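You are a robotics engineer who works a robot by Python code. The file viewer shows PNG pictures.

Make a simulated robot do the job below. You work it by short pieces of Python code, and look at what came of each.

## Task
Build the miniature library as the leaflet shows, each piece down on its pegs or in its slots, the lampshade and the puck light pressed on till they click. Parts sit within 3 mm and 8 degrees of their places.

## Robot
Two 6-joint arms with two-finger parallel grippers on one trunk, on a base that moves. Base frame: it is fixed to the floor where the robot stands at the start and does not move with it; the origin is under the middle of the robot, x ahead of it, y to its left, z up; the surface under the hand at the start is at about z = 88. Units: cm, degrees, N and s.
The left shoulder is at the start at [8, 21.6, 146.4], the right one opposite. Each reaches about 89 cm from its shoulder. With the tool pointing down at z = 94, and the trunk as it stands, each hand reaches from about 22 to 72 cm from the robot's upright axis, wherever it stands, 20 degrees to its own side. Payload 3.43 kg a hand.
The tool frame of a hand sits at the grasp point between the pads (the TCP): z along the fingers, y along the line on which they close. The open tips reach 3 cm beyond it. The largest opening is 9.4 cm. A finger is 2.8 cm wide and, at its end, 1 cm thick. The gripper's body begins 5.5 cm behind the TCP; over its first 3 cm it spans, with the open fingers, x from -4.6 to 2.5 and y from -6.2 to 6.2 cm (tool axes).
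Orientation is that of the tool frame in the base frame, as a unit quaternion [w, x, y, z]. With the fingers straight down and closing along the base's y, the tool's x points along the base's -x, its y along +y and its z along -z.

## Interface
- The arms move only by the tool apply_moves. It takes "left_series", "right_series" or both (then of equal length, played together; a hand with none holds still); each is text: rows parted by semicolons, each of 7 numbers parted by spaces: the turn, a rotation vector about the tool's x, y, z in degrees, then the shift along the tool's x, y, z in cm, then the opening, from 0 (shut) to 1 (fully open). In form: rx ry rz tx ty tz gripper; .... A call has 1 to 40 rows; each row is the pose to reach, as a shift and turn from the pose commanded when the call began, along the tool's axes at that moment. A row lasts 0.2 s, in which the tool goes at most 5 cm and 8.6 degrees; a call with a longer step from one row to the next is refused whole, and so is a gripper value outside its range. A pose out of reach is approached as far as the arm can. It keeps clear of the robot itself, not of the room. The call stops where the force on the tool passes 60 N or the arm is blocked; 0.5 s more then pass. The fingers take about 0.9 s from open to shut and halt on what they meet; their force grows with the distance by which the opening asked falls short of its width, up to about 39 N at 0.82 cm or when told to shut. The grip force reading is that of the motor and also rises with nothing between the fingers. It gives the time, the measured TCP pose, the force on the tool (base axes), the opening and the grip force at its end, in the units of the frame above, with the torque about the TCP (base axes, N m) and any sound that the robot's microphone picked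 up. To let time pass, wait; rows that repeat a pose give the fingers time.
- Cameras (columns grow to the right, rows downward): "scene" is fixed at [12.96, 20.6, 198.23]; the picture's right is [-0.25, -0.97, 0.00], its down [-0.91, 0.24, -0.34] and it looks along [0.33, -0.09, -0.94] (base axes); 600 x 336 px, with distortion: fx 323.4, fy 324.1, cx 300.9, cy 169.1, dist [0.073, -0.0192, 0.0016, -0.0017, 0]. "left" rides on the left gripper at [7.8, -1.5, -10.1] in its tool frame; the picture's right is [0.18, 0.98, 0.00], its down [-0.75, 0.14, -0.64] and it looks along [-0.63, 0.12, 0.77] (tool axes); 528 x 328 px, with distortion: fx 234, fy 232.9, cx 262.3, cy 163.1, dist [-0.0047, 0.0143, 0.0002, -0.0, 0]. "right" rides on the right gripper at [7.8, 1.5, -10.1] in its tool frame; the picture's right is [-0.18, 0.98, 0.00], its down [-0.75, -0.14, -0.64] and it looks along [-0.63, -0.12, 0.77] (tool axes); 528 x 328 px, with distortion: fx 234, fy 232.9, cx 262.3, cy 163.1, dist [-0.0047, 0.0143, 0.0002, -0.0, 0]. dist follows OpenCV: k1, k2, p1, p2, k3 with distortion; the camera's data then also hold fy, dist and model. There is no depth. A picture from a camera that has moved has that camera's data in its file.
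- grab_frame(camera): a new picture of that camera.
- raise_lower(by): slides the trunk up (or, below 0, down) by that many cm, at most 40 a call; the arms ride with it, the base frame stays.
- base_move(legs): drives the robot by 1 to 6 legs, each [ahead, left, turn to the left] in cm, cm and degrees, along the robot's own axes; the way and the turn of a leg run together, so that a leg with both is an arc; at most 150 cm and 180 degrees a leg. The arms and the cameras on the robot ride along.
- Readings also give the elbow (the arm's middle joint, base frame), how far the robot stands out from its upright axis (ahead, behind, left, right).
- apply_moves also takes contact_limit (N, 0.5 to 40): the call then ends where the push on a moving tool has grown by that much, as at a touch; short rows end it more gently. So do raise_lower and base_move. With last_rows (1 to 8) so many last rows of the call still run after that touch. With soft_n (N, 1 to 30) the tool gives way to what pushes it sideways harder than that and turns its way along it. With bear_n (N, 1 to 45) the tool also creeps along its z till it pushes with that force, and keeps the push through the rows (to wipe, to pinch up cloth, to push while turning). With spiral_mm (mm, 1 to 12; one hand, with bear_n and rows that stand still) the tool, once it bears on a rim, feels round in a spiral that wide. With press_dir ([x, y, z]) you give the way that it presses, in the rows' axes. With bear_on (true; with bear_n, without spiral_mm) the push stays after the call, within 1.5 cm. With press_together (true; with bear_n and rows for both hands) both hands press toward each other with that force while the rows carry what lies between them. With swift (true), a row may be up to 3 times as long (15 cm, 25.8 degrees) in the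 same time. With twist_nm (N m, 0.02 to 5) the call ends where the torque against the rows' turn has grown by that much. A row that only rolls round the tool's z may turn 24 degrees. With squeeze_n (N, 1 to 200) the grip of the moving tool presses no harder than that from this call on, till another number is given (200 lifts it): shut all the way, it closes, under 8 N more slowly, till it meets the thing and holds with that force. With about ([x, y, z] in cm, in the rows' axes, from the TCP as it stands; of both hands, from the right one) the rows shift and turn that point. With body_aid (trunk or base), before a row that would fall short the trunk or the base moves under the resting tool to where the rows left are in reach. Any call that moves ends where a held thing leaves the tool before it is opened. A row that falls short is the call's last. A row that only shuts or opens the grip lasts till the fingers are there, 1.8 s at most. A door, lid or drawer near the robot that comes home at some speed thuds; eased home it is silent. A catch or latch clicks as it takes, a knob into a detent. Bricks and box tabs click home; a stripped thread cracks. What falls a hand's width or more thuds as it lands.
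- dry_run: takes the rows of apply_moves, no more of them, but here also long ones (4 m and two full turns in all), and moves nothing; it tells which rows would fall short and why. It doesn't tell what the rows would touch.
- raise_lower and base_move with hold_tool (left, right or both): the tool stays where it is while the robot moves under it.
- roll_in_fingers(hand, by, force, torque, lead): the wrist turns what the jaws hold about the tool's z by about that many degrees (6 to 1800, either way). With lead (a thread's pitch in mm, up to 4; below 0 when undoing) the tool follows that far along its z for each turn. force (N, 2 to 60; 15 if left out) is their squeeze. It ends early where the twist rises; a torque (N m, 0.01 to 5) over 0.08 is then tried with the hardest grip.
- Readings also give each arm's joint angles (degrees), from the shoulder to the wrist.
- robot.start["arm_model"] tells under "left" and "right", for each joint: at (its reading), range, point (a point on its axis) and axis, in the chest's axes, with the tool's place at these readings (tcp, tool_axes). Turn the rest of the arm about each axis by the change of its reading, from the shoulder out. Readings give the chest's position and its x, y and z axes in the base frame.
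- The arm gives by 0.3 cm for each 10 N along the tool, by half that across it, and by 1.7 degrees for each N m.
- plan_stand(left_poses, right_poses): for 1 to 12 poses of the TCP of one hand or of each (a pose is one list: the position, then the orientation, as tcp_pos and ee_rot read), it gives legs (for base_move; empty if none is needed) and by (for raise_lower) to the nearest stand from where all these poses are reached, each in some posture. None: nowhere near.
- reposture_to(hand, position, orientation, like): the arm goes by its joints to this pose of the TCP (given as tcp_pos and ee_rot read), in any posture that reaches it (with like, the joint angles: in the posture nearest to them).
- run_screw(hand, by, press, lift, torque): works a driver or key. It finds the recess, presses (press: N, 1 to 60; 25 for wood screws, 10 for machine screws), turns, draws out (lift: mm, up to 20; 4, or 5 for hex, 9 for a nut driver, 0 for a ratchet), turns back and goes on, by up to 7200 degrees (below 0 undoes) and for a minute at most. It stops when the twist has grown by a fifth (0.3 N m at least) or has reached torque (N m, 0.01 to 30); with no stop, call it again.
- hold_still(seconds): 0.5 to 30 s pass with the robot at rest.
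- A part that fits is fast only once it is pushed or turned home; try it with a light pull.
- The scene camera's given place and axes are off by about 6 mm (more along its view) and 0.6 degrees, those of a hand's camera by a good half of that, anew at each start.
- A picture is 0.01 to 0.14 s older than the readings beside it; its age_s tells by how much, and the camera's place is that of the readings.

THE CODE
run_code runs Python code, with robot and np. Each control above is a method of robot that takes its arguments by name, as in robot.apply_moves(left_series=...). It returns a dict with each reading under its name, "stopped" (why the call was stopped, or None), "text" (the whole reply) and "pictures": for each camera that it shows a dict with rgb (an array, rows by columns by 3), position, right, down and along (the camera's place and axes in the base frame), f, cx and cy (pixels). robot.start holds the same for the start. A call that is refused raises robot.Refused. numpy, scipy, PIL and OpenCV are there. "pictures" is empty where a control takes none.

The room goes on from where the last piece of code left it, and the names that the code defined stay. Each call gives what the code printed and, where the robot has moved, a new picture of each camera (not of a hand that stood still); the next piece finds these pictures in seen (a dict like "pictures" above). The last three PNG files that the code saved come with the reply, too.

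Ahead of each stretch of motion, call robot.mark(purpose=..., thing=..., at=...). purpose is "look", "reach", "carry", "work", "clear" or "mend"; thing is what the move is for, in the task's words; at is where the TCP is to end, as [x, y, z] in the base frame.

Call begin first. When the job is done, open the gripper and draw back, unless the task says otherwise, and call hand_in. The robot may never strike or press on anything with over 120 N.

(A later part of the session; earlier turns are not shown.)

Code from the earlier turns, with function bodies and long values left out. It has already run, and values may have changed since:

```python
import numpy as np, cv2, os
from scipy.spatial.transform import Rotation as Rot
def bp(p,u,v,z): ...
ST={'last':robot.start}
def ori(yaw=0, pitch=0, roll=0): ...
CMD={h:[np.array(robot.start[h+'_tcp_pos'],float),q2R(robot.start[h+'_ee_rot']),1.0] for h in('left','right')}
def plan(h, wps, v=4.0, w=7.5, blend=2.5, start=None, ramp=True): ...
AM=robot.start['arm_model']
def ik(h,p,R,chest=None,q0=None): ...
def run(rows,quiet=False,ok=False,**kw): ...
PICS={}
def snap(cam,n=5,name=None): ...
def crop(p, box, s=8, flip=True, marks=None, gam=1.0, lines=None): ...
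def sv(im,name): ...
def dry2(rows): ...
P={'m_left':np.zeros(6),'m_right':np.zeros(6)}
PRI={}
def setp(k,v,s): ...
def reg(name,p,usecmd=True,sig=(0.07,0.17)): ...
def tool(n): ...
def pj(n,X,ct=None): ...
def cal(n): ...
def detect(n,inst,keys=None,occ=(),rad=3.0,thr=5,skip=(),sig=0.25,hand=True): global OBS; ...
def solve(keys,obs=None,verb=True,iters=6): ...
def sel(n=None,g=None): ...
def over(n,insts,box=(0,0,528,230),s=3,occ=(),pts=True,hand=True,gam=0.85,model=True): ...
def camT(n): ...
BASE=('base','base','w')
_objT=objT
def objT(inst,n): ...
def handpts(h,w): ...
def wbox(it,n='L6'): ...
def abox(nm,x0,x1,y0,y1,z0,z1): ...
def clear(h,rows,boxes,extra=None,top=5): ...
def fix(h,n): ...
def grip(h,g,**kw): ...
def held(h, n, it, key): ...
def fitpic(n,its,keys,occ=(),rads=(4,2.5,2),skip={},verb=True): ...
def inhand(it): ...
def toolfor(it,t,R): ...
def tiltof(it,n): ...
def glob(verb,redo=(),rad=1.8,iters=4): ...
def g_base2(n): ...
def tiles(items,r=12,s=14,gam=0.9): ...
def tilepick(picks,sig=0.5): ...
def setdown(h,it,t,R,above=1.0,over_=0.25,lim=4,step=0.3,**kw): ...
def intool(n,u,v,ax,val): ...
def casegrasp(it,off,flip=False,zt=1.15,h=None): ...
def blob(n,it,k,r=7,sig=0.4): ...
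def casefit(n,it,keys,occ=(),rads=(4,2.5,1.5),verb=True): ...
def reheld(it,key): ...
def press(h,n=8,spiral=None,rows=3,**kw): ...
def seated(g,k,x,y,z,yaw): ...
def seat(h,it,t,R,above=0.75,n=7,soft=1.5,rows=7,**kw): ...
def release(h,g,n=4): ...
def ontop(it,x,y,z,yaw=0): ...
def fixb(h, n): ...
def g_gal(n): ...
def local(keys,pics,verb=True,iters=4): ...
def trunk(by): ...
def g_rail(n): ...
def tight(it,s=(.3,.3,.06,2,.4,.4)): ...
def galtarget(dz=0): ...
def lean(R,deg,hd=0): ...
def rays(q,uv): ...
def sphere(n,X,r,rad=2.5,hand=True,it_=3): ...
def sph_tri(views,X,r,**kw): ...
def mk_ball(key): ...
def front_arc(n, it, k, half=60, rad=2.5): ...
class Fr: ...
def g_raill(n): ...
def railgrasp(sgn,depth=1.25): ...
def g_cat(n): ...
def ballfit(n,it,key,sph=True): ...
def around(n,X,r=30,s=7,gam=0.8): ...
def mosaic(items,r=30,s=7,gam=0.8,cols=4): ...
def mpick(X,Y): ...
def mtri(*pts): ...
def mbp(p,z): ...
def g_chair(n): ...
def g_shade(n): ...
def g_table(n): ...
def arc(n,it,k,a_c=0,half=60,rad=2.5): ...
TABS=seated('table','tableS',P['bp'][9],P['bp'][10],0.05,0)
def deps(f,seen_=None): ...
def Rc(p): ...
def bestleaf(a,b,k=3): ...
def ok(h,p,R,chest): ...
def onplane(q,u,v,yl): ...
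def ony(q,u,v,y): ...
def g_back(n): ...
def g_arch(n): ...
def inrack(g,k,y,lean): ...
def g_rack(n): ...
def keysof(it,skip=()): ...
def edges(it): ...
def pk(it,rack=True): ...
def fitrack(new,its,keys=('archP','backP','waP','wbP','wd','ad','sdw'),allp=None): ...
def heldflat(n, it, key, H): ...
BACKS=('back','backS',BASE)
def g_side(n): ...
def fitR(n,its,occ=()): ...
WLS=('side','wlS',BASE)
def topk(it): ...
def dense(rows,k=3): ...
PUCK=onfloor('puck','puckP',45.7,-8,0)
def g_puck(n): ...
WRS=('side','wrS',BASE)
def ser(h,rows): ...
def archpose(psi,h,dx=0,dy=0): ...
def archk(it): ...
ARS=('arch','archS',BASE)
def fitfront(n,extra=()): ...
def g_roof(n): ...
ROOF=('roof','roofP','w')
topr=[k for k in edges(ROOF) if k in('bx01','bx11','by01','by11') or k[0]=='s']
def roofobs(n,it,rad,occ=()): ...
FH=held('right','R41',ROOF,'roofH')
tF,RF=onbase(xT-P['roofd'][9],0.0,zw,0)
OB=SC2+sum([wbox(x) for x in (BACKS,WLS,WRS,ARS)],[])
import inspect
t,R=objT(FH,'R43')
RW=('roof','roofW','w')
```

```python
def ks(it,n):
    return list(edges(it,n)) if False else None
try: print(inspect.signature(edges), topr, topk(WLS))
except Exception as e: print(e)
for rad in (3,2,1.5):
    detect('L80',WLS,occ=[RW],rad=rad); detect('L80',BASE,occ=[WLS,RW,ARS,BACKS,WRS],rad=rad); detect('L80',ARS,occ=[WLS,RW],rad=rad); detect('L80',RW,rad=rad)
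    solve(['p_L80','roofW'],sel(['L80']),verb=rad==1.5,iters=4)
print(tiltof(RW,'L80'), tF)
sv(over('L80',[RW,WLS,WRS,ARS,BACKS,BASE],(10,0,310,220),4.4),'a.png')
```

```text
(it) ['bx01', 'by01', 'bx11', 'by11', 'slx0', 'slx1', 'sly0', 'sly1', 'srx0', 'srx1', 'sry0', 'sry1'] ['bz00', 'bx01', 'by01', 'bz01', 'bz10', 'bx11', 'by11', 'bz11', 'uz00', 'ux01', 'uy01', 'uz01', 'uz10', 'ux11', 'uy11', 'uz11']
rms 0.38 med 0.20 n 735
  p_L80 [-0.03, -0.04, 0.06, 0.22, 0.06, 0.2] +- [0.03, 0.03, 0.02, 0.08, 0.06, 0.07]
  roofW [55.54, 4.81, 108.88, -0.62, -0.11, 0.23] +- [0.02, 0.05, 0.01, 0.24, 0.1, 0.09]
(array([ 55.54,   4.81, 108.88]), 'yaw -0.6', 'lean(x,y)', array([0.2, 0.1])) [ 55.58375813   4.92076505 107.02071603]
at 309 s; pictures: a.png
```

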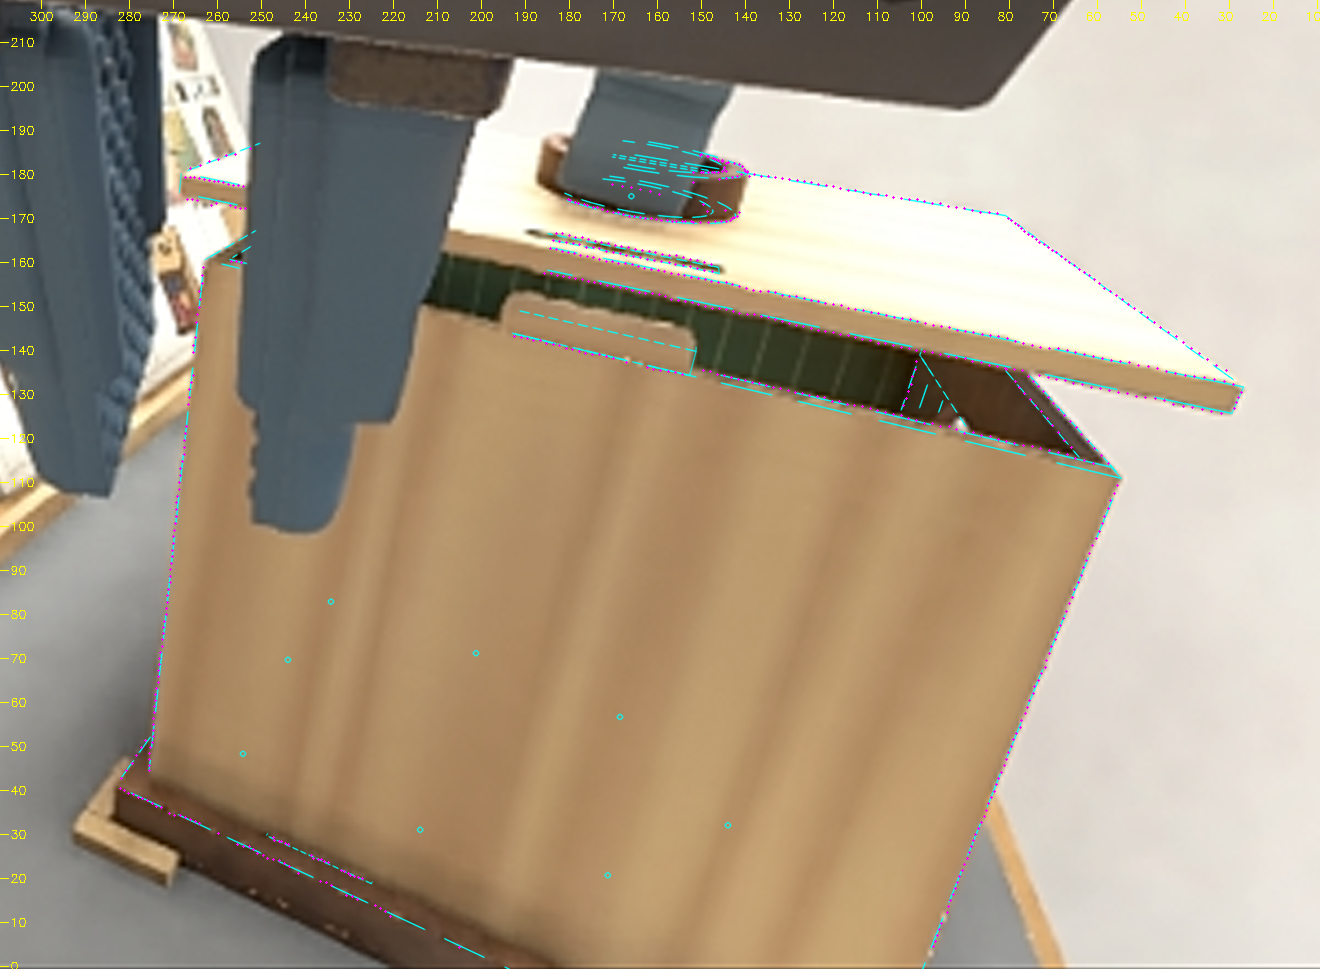

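```python
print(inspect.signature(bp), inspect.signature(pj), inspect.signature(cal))
tb,Rb=objT(BASE,'L80'); print(tb)
c=cal('L80')
tw,Rw=objT(WLS,'L80'); tr,Rr=objT(RW,'L80')
print(tw,tr)
mk=[]
for sx in (-1,1):
    for dz in (0.0,0.5,0.96):
        q=tw+Rw@np.array([sx*2.0,0.15,0]); q[2]=107.02+dz; mk.append(pj(c,q))
    for dy in (-0.25,0.25):
        q=tr+Rr@np.array([sx*2.0+P['roofd'][9],6.344+dy,0.5]); mk.append(pj(c,q))
print(np.round(mk,1))
sv(crop(PICS['L80'],(135,125,205,175),18,marks=[tuple(np.ravel(m)) for m in mk]),'a.png')
```

```text
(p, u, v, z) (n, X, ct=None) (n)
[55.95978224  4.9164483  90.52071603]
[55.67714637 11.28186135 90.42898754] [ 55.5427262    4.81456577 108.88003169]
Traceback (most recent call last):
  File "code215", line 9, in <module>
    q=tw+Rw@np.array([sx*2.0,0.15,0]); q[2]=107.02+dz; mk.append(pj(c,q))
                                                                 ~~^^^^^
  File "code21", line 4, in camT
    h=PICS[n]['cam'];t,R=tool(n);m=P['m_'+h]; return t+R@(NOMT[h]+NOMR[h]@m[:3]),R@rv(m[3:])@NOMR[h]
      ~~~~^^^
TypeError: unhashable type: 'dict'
at 309 s; pictures: none, as the robot has not moved
```

```python
mk=[]
for sx in (-1,1):
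    for dz in (0.0,0.5,0.96):
        q=tw+Rw@np.array([sx*2.0,0.15,0]); q[2]=107.02+dz; mk.append(pj('L80',q[None]))
    for dy in (-0.25,0.25):
        q=tr+Rr@np.array([sx*2.0+P['roofd'][9],6.344+dy,0.5]); mk.append(pj('L80',q[None]))
mk=[np.ravel(m)[:2] for m in mk]
print(np.round(mk,1))
sv(crop(PICS['L80'],(135,125,205,175),18,marks=[tuple(m) for m in mk]),'a.png')
```

```text
[[152.9 134. ]
 [151.6 138.9]
 [150.4 143.5]
 [146.3 159. ]
 [146.2 157.6]
 [195.9 144.4]
 [195.  149. ]
 [194.1 153.4]
 [190.3 167.7]
 [191.  166.6]]
at 309 s; pictures: a.png
```

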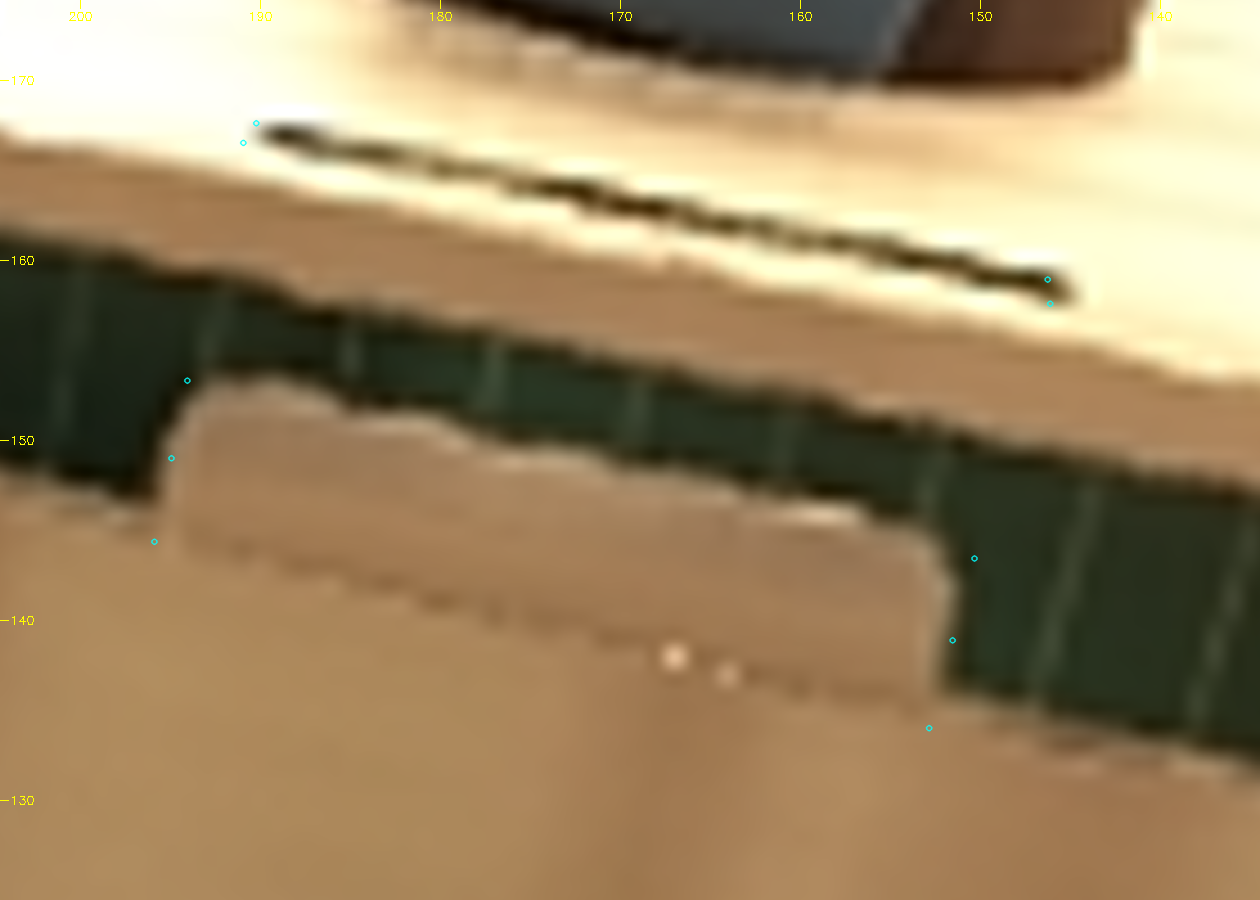

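```python
fix('right','R43')
p0,R0_=CMD['right'][0].copy(),CMD['right'][1]
dz=108.85-107.02
pS=p0+np.array([0.11,0.15,-dz]); RS=Rot.from_rotvec([0.1,-0.05,-0.2],degrees=True)*R0_
print(pS)
robot.mark(purpose='carry',thing='roof',at=[float(x) for x in pS])
rs=plan('right',[(pS+np.array([0,0,1.12]),RS,None)],v=1.0,w=4)
print(len(rs))
run({'right':rs})
reg('R44',snap('right'),False); reg('L81',snap('left'),False)
print(tool('R44')[0], pS, tiltof(FH,'R44'))
P['p_L81']=P['p_L80'].copy()
t,R=objT(FH,'R44'); t3,_=objT(FH,'R43')
setp('roofW2',[*(P['roofW'][:3]+t-t3),-0.7,0,0],[.4,.4,.3,1.5,.3,.3]); RW2=('roof','roofW2','w')
for rad in (3,2,1.5):
    detect('L81',WLS,occ=[RW2],rad=rad); detect('L81',BASE,occ=[WLS,RW2,ARS,BACKS,WRS],rad=rad); detect('L81',ARS,occ=[WLS,RW2],rad=rad); detect('L81',RW2,rad=rad)
    solve(['p_L81','roofW2'],sel(['L81']),verb=rad==1.5,iters=4)
sv(crop(PICS['L81'],(135,125,205,175),18),'a.png')
```

```text
fix [-0.22 -0.2  -0.22] [-0.16 -0.12  0.33]
[ 55.49828549   4.86752939 110.81709193]
3
right tcp [ 55.62   4.95 112.18] z [ 0.136 -0.001 -0.991] yaw -0.8 F [0.0, -0.6, -1.2] T [0.03, 0.0, -0.01] w 5.16 gf 34.7 J [-30.7, 31.1, 0.0, 85.8, -4.5, -110.2, 30.0]
t 310.1 chest [0.22, -0.04, 150.37] stopped: None ["right joints allow a turn about the tool's z of: [140.0, -200.0]"]
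[ 55.59363997   4.94694558 112.10522876] [ 55.49828549   4.86752939 110.81709193] (array([ 55.59,   4.94, 108.23]), 'yaw -0.7', 'lean(x,y)', array([-0.1,  0.1]))
rms 0.46 med 0.23 n 807
  p_L81 [-0.04, -0.07, 0.1, 0.34, 0.07, 0.23] +- [0.04, 0.03, 0.02, 0.07, 0.06, 0.11]
  roofW2 [55.64, 5.0, 108.27, -0.78, -0.14, 0.14] +- [0.02, 0.04, 0.02, 0.24, 0.1, 0.09]
at 310 s; pictures: scene, right, a.png
```

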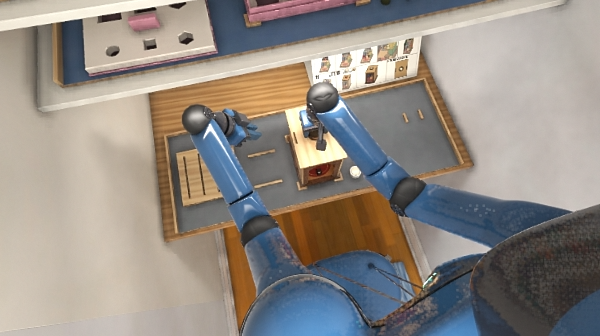

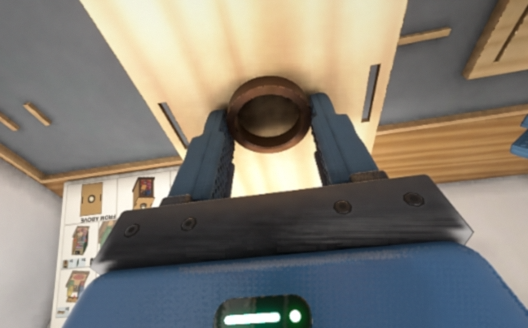

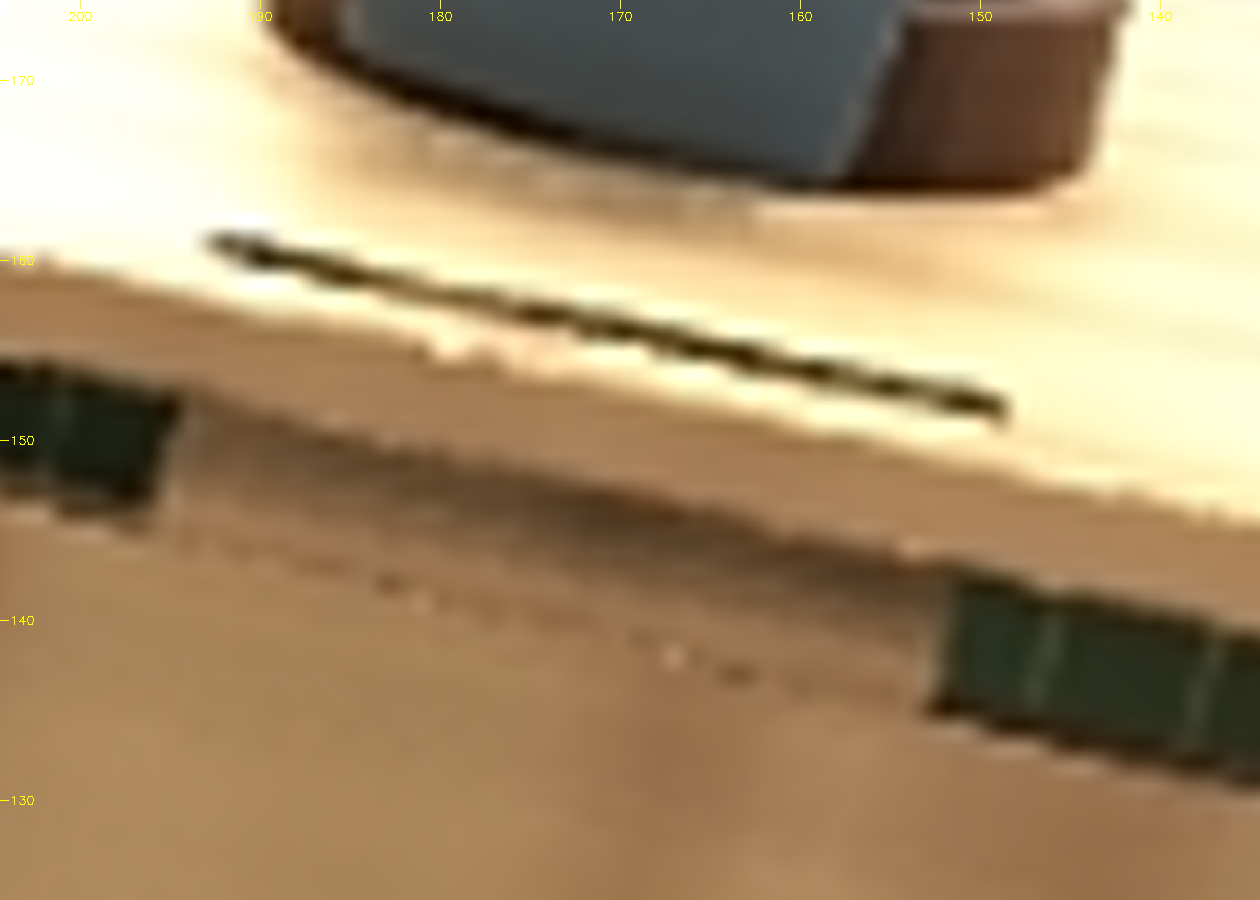

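```python
robot.mark(purpose='work',thing='roof',at=[55.6,4.92,110.87])
r=press('right',3.5,rows=13,soft_n=1.5,press_dir=[float(x) for x in CMD['right'][1].inv().apply([0,0,-1.])])
reg('R45',snap('right'),False); reg('L82',snap('left'),False)
print(tool('R45')[0], tiltof(FH,'R45'))
sv(crop(PICS['L82'],(20,90,280,200),5),'a.png')
sv(crop(PICS['R45'],(130,40,410,200),4.5),'b.png')
```

```text
right tcp [ 55.53   5.03 110.94] z [ 0.138  0.001 -0.99 ] yaw -0.8 F [-0.6, -0.7, 3.7] T [0.0, 0.04, -0.01] w 5.16 gf 34.7 J [-30.6, 30.5, 0.0, 84.8, -4.3, -108.5, 30.1]
t 312.9 chest [0.16, -0.05, 150.37] stopped: None ["right joints allow a turn about the tool's z of: [140.0, -200.0]"]
[ 55.51664605   4.94674222 110.91520169] (array([ 55.52,   4.95, 107.04]), 'yaw -0.7', 'lean(x,y)', array([-0.1, -0.1]))
at 313 s; pictures: scene, right, a.png, b.png
```

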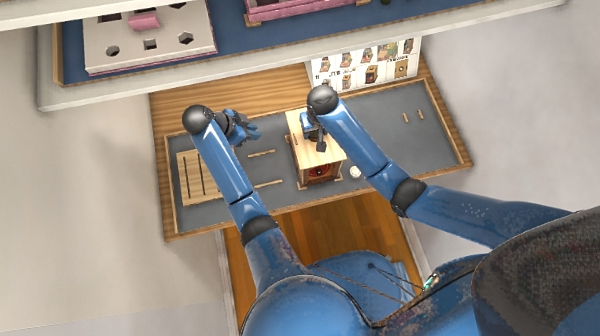

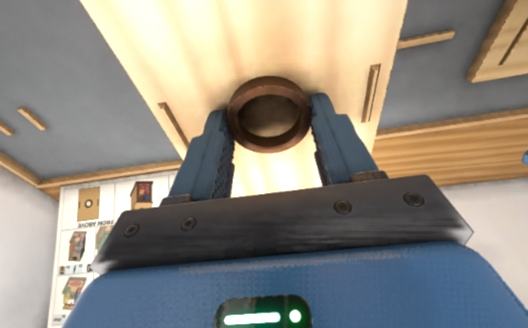

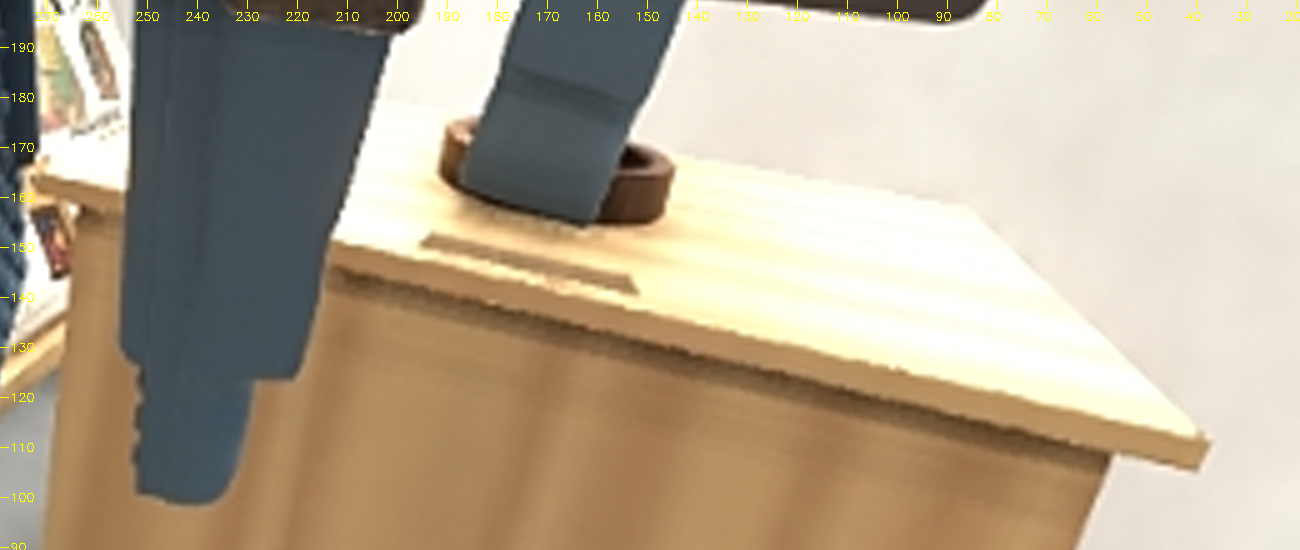

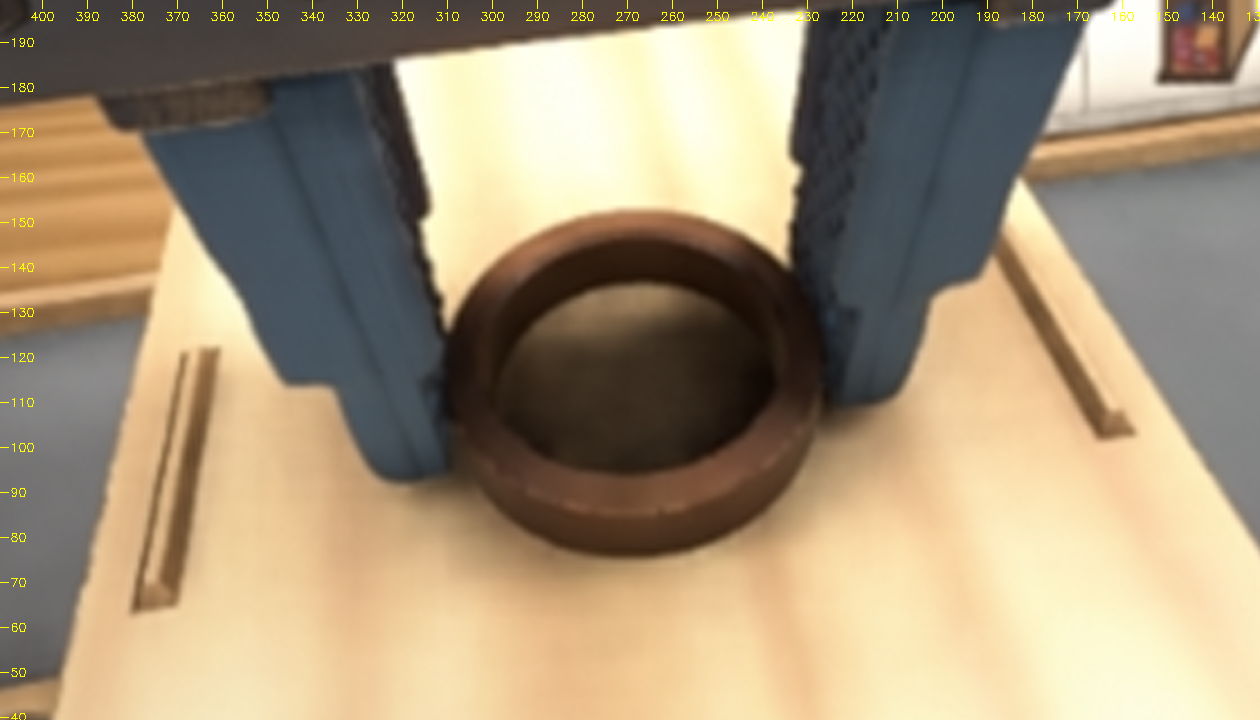

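```python
fixb('right','R45')
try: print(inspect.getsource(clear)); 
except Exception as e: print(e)
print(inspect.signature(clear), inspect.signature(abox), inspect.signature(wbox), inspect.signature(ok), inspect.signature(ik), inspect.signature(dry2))
print(PUCK, P[PUCK[1]], len(OB))
print([b if len(str(b))<200 else str(b)[:200] for b in OB[:2]])
vis=[]
for n in PICS:
    try:
        t,R=objT(PUCK,n); uv=np.ravel(pj(n,(t+np.array([0,0,1.]))[None]))
        ct=camT(n)[0]
        if 10<uv[0]<518 and 5<uv[1]<200 and (camT(n)[1].T@(t-ct))[2]>0: vis.append((round(float(np.linalg.norm(t-ct)),1),n,uv[:2].round(0)))
    except Exception as e: pass
print(sorted(vis,key=lambda x:x[0])[:10])
```

```text
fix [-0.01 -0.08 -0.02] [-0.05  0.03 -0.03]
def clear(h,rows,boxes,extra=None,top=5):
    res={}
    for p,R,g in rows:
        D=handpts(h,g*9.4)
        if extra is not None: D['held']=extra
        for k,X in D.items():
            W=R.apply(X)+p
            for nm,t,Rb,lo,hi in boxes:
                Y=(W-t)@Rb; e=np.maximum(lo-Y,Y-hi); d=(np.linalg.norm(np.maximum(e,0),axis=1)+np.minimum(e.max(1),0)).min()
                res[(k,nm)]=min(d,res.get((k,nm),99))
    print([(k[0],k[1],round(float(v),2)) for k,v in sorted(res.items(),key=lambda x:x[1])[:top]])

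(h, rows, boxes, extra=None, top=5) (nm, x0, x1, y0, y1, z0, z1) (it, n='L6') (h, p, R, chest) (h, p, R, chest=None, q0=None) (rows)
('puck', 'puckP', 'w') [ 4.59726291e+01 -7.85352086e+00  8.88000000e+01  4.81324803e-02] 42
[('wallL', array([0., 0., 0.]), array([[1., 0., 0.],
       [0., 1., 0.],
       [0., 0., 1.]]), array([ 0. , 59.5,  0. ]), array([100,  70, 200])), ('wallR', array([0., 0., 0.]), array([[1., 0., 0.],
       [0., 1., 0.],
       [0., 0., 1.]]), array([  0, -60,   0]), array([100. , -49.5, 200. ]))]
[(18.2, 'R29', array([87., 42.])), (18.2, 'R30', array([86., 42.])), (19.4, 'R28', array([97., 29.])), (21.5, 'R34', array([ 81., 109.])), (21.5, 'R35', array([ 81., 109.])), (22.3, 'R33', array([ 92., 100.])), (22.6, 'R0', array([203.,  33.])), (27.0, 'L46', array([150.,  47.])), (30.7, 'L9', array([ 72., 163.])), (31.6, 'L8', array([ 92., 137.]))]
at 313 s; pictures: none, as the robot has not moved
```

```python
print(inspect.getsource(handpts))
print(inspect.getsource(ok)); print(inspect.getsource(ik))
ims=[crop(PICS['R30'],(50,10,125,75),8),crop(PICS['R0'],(173,5,233,57),10)]
sv(mosaic(ims) if True else None,'a.png')
```

```text
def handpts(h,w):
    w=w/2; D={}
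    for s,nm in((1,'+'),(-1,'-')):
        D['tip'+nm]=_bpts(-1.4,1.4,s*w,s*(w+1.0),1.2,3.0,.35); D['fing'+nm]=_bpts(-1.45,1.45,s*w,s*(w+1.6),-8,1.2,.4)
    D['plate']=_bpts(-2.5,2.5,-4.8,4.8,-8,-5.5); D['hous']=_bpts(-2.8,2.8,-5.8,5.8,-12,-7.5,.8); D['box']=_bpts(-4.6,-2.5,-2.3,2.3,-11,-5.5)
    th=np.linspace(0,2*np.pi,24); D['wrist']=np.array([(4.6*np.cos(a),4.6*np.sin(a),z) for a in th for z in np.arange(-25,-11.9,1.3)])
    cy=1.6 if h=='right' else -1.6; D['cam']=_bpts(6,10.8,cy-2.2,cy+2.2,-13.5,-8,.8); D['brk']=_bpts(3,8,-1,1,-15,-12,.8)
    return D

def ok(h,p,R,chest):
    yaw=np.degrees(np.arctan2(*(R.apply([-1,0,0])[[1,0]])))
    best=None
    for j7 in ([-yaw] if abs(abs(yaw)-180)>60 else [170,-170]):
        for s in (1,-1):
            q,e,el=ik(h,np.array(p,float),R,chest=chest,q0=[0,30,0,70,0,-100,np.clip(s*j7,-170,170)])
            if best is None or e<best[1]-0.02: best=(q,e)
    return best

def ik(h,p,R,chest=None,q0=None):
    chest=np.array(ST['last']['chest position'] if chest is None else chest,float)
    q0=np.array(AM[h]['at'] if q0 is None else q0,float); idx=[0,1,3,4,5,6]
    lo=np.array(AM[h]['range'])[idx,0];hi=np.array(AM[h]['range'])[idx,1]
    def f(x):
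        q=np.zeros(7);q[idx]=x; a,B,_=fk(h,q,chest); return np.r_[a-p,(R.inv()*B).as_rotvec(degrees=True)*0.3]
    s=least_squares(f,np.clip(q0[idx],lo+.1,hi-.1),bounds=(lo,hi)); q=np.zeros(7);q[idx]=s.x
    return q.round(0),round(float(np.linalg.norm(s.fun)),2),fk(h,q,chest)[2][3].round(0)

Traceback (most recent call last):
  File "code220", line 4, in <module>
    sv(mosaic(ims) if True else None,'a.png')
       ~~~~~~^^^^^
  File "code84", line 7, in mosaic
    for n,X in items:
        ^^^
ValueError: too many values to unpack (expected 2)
at 313 s; pictures: none, as the robot has not moved
```

```python
sv(ims[0],'a.png'); sv(ims[1],'b.png')
print(AM['right']['range'])
tr,Rr=objT(FH,'R45'); 
RB=[('roof',tr,Rr,np.array([-10.1,-7.3,0]),np.array([10.1,7.3,0.5]))]
TB=[('rtab',tr,Rr,np.array([-2.05,s*6.35-.25,0]),np.array([2.05,s*6.35+.25,1.0])) for s in(1,-1)]
OB2=OB+RB+TB
pk=np.array([45.97,-7.85,88.74]); ptop=88.74+2.1
ch=ST['last']['chest position']
for yaw in (40,55,70,85):
    for pit in (8,12):
        R=ori(yaw,pit,0); z=R.apply([0,0,1]); 
        p=np.array([pk[0],pk[1],ptop-0.65])-3.0*z
        p2=np.array([55.55,4.93,109.62-0.65])-3.0*z
        print(yaw,pit,ok('right',p,R,ch),ok('right',p2+[0,0,1.8],R,ch)); clear('right',[(p+np.array([0,0,k]),R,0.6) for k in (0,2,4,6)],[b for b in OB2 if b[0] not in('puck',)],top=4)
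```

```text
[[-107.0, 107.0], [-66.0, 124.0], [0.0, 0.0], [2.0, 147.0], [-164.0, 164.0], [-115.0, 115.0], [-172.0, 172.0]]
40 8 (array([-18.,   2.,   0.,  93.,   3., -88., -22.]), 0.0) (array([ -29.,   31.,    0.,   89.,    2., -112.,  -11.]), 0.0)
[('tip+', 'floor', 1.05), ('tip-', 'floor', 1.05), ('hous', 'roof', 1.83), ('box', 'roof', 1.84)]
40 12 (array([-17.,   0.,   0.,  95.,   5., -84., -23.]), 0.0) (array([ -28.,   28.,    0.,   93.,    3., -110.,  -11.]), 0.0)
[('tip+', 'floor', 0.95), ('tip-', 'floor', 0.95), ('tip+', 'base', 1.98), ('box', 'roof', 2.3)]
55 8 (array([-17.,   3.,   0.,  92.,   5., -89., -38.]), 0.0) (array([ -28.,   31.,    0.,   89.,    4., -113.,  -26.]), 0.0)
[('tip+', 'floor', 1.05), ('tip-', 'floor', 1.05), ('box', 'roof', 1.73), ('box', 'wrS', 2.22)]
55 12 (array([-16.,   1.,   0.,  94.,   8., -85., -39.]), 0.0) (array([ -27.,   29.,    0.,   92.,    6., -110.,  -26.]), 0.0)
[('tip+', 'floor', 0.95), ('tip-', 'floor', 0.95), ('box', 'roof', 2.31), ('fing+', 'floor', 2.7)]
70 8 (array([-16.,   4.,   0.,  91.,   6., -90., -53.]), 0.0) (array([ -27.,   32.,    0.,   87.,    6., -113.,  -40.]), 0.0)
[('tip+', 'floor', 1.05), ('tip-', 'floor', 1.05), ('box', 'roof', 1.94), ('box', 'wrS', 2.62)]
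70 12 (array([-14.,   3.,   0.,  92.,  10., -88., -56.]), 0.0) (array([ -26.,   30.,    0.,   90.,    9., -111.,  -40.]), 0.0)
[('tip+', 'floor', 0.95), ('tip-', 'floor', 0.95), ('box', 'roof', 2.62), ('fing+', 'floor', 2.7)]
85 8 (array([-16.,   5.,   0.,  89.,   7., -92., -69.]), 0.0) (array([ -26.,   33.,    0.,   85.,    7., -114.,  -55.]), 0.0)
[('tip+', 'floor', 1.05), ('tip-', 'floor', 1.05), ('box', 'roof', 2.41), ('fing+', 'floor', 2.82)]
85 12 (array([-13.,   4.,   0.,  90.,  11., -90., -71.]), 0.0) (array([ -25.,   32.,    0.,   87.,   11., -113.,  -55.]), 0.0)
[('tip+', 'floor', 0.95), ('tip-', 'floor', 0.95), ('fing+', 'floor', 2.7), ('fing-', 'floor', 2.7)]
at 313 s; pictures: a.png, b.png
```

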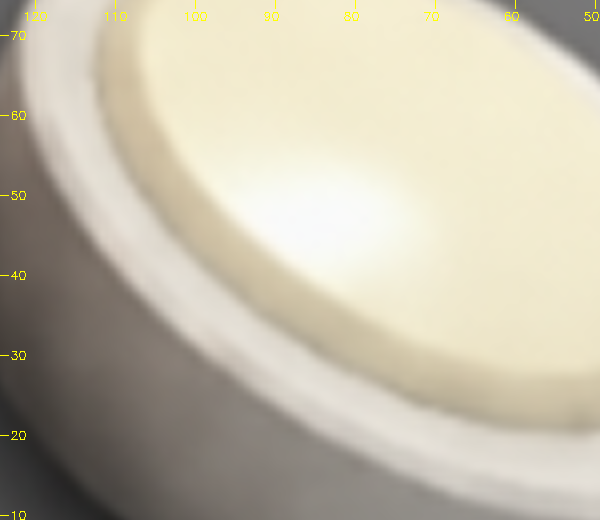

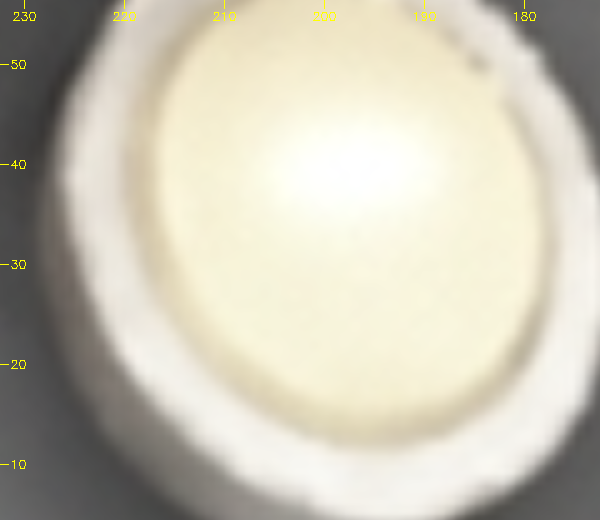

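```python
robot.mark(purpose='clear',thing='roof',at=[float(x) for x in CMD['right'][0]])
r=grip('right',0.66)
reg('R46',snap('right'),False); reg('L83',snap('left'),False)
P['p_L83']=P['p_L81'].copy()
t,R=objT(FH,'R45')
setp('roofS',[*t,-0.7,0,0],[.4,.4,.3,1.5,.6,.6]); RFS=('roof','roofS','w')
for rad in (3,2,1.5):
    detect('L83',WLS,occ=[RFS],rad=rad); detect('L83',BASE,occ=[WLS,RFS,ARS,BACKS,WRS],rad=rad); detect('L83',RFS,rad=rad)
    solve(['p_L83','roofS'],sel(['L83']),verb=rad==1.5,iters=4)
sv(over('L83',[RFS,WLS,BASE],(10,0,310,220),4.4),'a.png')
print(tool('R46')[0],CMD['right'][0])
```

```text
right tcp [ 55.52   5.08 110.92] z [ 0.136  0.001 -0.991] yaw -0.8 F [0.4, 1.0, -0.5] T [-0.02, -0.01, -0.03] w 6.24 gf 0.1 J [-30.7, 30.5, 0.0, 84.9, -4.3, -108.6, 30.1]
t 314.6 chest [0.22, -0.03, 150.37] stopped: None ["right joints allow a turn about the tool's z of: [140.0, -200.0]"]
rms 0.52 med 0.27 n 669
  p_L83 [-0.01, 0.01, 0.14, 0.93, 0.14, 0.28] +- [0.04, 0.04, 0.02, 0.09, 0.07, 0.12]
  roofS [55.66, 5.09, 107.02, -0.57, 0.58, 0.3] +- [0.03, 0.06, 0.03, 0.25, 0.13, 0.11]
[ 55.47098207   5.07337961 110.89765884] [ 55.51664605   4.94674222 110.79310169]
at 315 s; pictures: scene, right, a.png
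```

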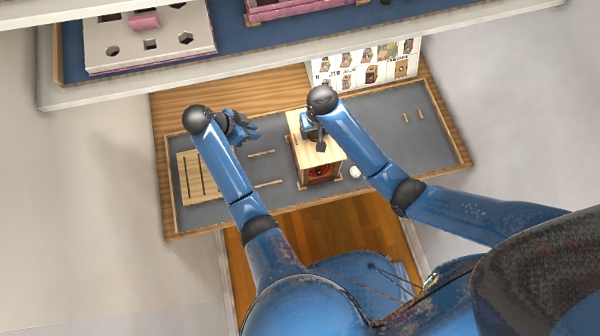

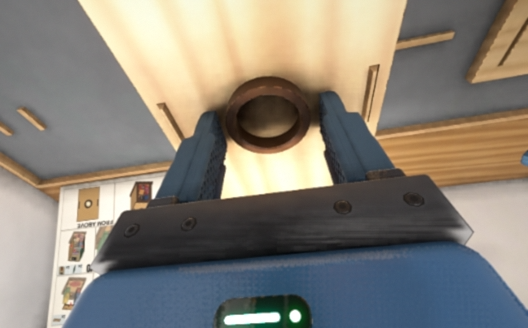

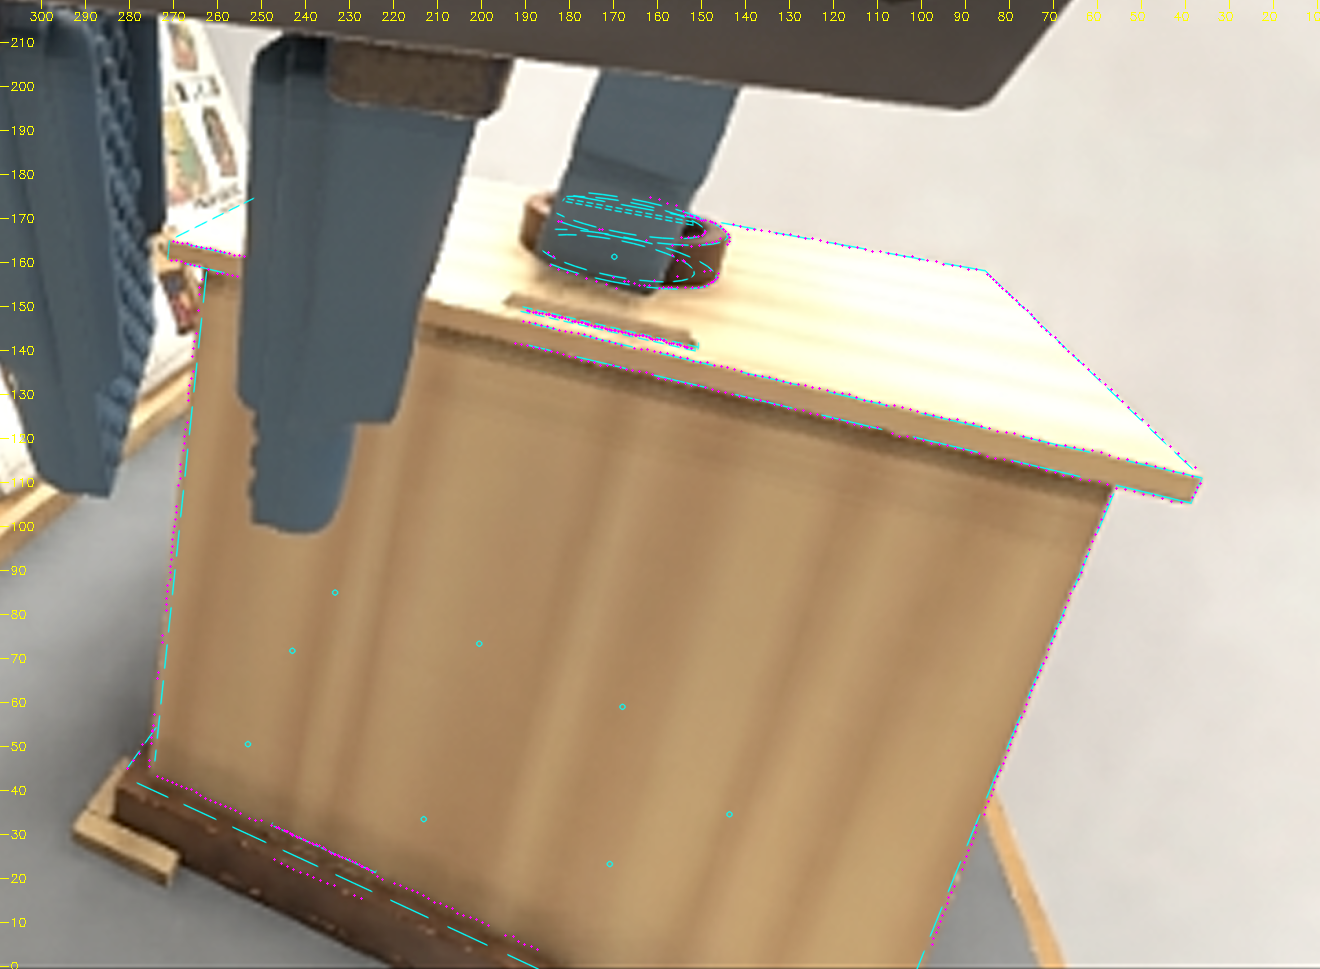

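```python
P['p_L83']=P['p_L80'].copy()
for rad in (3,2,1.5):
    detect('L83',RFS,rad=rad); solve(['roofS'],sel(['L83'],['roof']),verb=rad==1.5,iters=4)
setp('roofR',[*t,-0.7,0,0],[.4,.4,.3,1.5,.6,.6]); RFR=('roof','roofR','w')
for rad in (3,2,1.5):
    roofobs('R46',RFR,rad); solve(['roofR'],sel(['R46']),verb=rad==1.5,iters=4)
fix('right','R46')
tr,Rr=objT(RFR,'R46')
RB=[('roof',tr,Rr,np.array([-10.1,-7.3,0]),np.array([10.1,7.3,0.5])),('ring',tr,Rr,np.array([-2.6,-2.6,0]),np.array([2.6,2.6,1.67]))]
OB2=OB+RB+TB
RP=ori(55,10,0); zP=RP.apply([0,0,1]); xP=RP.apply([1,0,0]); xh=np.array([xP[0],xP[1],0]); xh/=np.linalg.norm(xh)
DEP=0.62; OFF=0.45
def pgrasp(c,top): return np.array([c[0],c[1],top-DEP])-3.0*zP-OFF*xP
pG=pgrasp(pk,ptop); print(pG)
p0,R0_,_=CMD['right']
first=[(p0+np.array([0,0,d]),R0_,0.66) for d in (0.4,1.0)]
wps=[(p0+np.array([0,-0.8,2.0]),ori(2,9,0),0.66),(np.array([55.5,-7.5,112.9]),ori(22,12,0),0.64),(np.array([50.0,-11.3,106]),ori(46,13,0),0.62),(pG+np.array([-0.2,-1.3,7.5]),ori(55,11,0),0.6),(pG+np.array([0,0,2.3]),RP,0.6)]
rows=first+plan('right',wps,v=3.6,w=7.5,blend=2.5,start=list(first[-1]))
print(len(rows))
for r_ in rows: print(r_[0].round(1),ok('right',r_[0],r_[1],ch)[0][5],end=' | ')
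print()
clear('right',dense(rows[3:],4),[b for b in OB2 if b[0]!='puck'],top=6)
print(dry2({'right':rows}))
```

```text
rms 0.48 med 0.23 n 383
  roofS [55.63, 5.03, 107.15, -0.65, -0.04, 0.43] +- [0.02, 0.06, 0.02, 0.23, 0.09, 0.09]
rms 0.43 med 0.28 n 452
  roofR [55.48, 5.01, 107.03, -0.75, 0.12, -0.08] +- [0.01, 0.01, 0.01, 0.09, 0.15, 0.15]
fix [-0.05  0.13  0.1 ] [ 0.04  0.06 -0.  ]
[45.92538663 -7.9137145  93.25256494]
15
[ 55.5   5.1 111.3] -109.0 | [ 55.5   5.1 111.9] -110.0 | [ 55.5   4.5 112.6] -111.0 | [ 55.5   2.1 112.9] -111.0 | [ 55.5  -1.3 112.9] -112.0 | [ 55.5  -4.7 112.9] -112.0 | [ 55.   -7.4 112.3] -112.0 | [ 53.6  -8.8 110.5] -110.0 | [ 52.   -9.9 108.5] -108.0 | [ 50.3 -10.9 106.4] -106.0 | [ 48.4 -10.5 104.1] -104.0 | [ 46.5  -9.6 101.5] -101.0 | [45.8 -8.7 98.6] -96.0 | [45.9 -8.1 96.4] -93.0 | [45.9 -7.9 95.6] -91.0 | 
[('tip+', 'ring', 1.01), ('tip+', 'rtab', 1.53), ('tip+', 'wrS', 1.62), ('tip-', 'rtab', 1.67), ('wrist', 'shelf', 1.69), ('tip-', 'wrS', 1.74)]
True
at 315 s; pictures: scene
```

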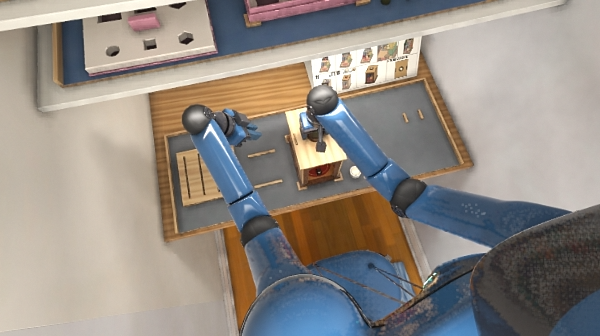

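```python
first=[(p0+np.array([0,0,d]),R0_,0.66) for d in (0.4,1.0,1.6)]
wps[0]=(p0+np.array([0,-1.2,2.05]),ori(2,9,0),0.66)
rows=first+plan('right',wps,v=3.4,w=7.5,blend=2.5,start=list(first[-1]))
clear('right',dense(rows[2:],4),[b for b in OB2 if b[0]!='puck'],top=4)
assert dry2({'right':rows})
robot.mark(purpose='reach',thing='puck light',at=[float(x) for x in pG])
r=run({'right':rows})
reg('R47',snap('right'),False)
sv(over('R47',[PUCK],(170,20,370,190),6),'a.png')
```

```text
[('tip-', 'ring', 0.76), ('tip+', 'ring', 0.79), ('tip+', 'rtab', 1.55), ('wrist', 'shelf', 1.65)]
right tcp [46.08 -8.04 95.57] z [ 0.099  0.146 -0.984] yaw 55.0 F [0.3, -0.1, -0.6] T [0.01, 0.0, 0.01] w 5.66 gf 0.0 J [-16.3, 2.6, 0.0, 96.5, 6.4, -91.0, -37.8]
t 318.1 chest [0.21, -0.04, 150.37] stopped: None ["right joints allow a turn about the tool's z of: [210.0, -130.0]"]
at 318 s; pictures: scene, right, a.png
```

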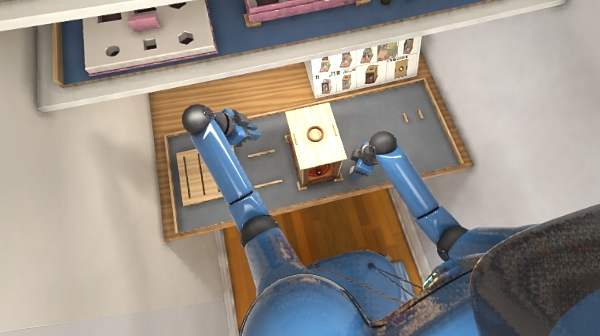

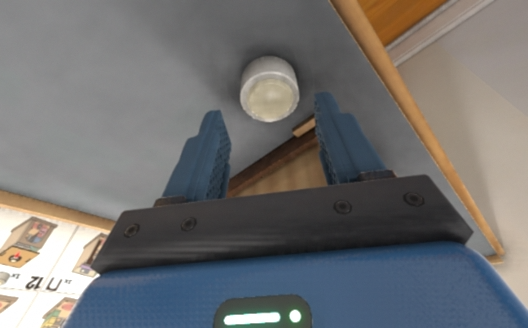

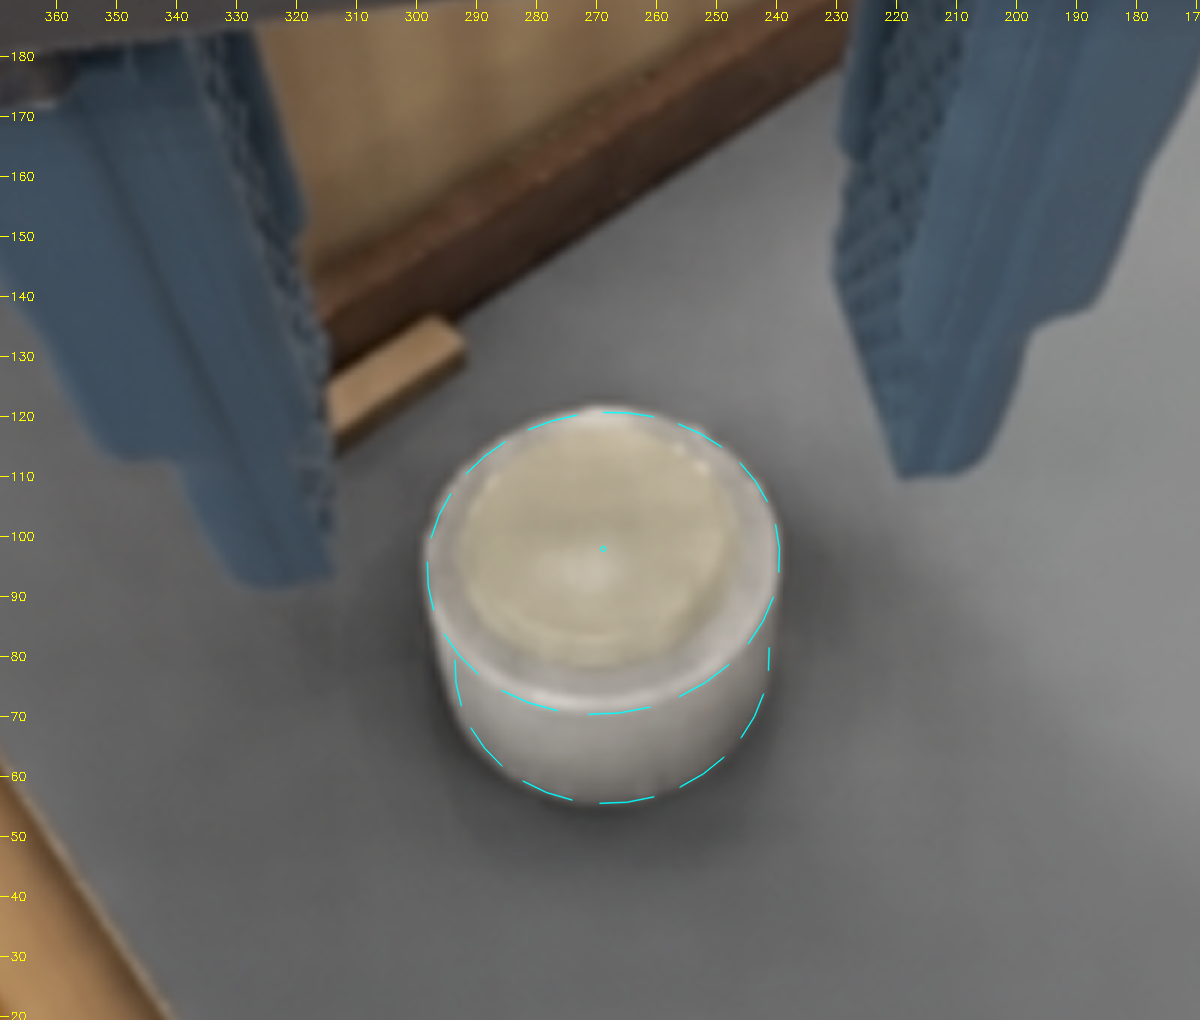

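```python
setp('puckQ',[45.97,-7.85,88.74,0,0,0],[.4,.4,.15,.01,.01,.01]); PQ=('puck','puckQ','w')
print(objT(PQ,'R47'), objT(PUCK,'R47'), PRI['pkd'], edges(PQ).keys() if hasattr(edges(PQ),'keys') else type(edges(PQ)))
for rad in (3,2,1.5):
    detect('R47',PQ,rad=rad); solve(['puckQ'],sel(['R47']),verb=rad==1.5,iters=4)
sv(over('R47',[PQ],(225,45,315,130),12),'a.png')
sv(crop(PICS['R47'],(225,45,315,130),12),'b.png')
```

```text
(array([45.97, -7.85, 88.74]), array([[1., 0., 0.],
       [0., 1., 0.],
       [0., 0., 1.]])) (array([45.97262912, -7.85352086, 88.73992815]), array([[ 9.99999647e-01, -8.40070159e-04,  0.00000000e+00],
       [ 8.40070159e-04,  9.99999647e-01,  0.00000000e+00],
       [ 0.00000000e+00,  0.00000000e+00,  1.00000000e+00]])) (array([2.00049117, 2.09847794, 1.5       , 1.9375306 ]), array([0.05, 0.1 , 0.3 , 0.05])) <class 'list'>
rms 0.27 med 0.15 n 162
  puckQ [45.91, -7.88, 88.87, 0.0, 0.0, 0.0] +- [0.02, 0.02, 0.05, 0.01, 0.01, 0.01]
at 318 s; pictures: a.png, b.png
```

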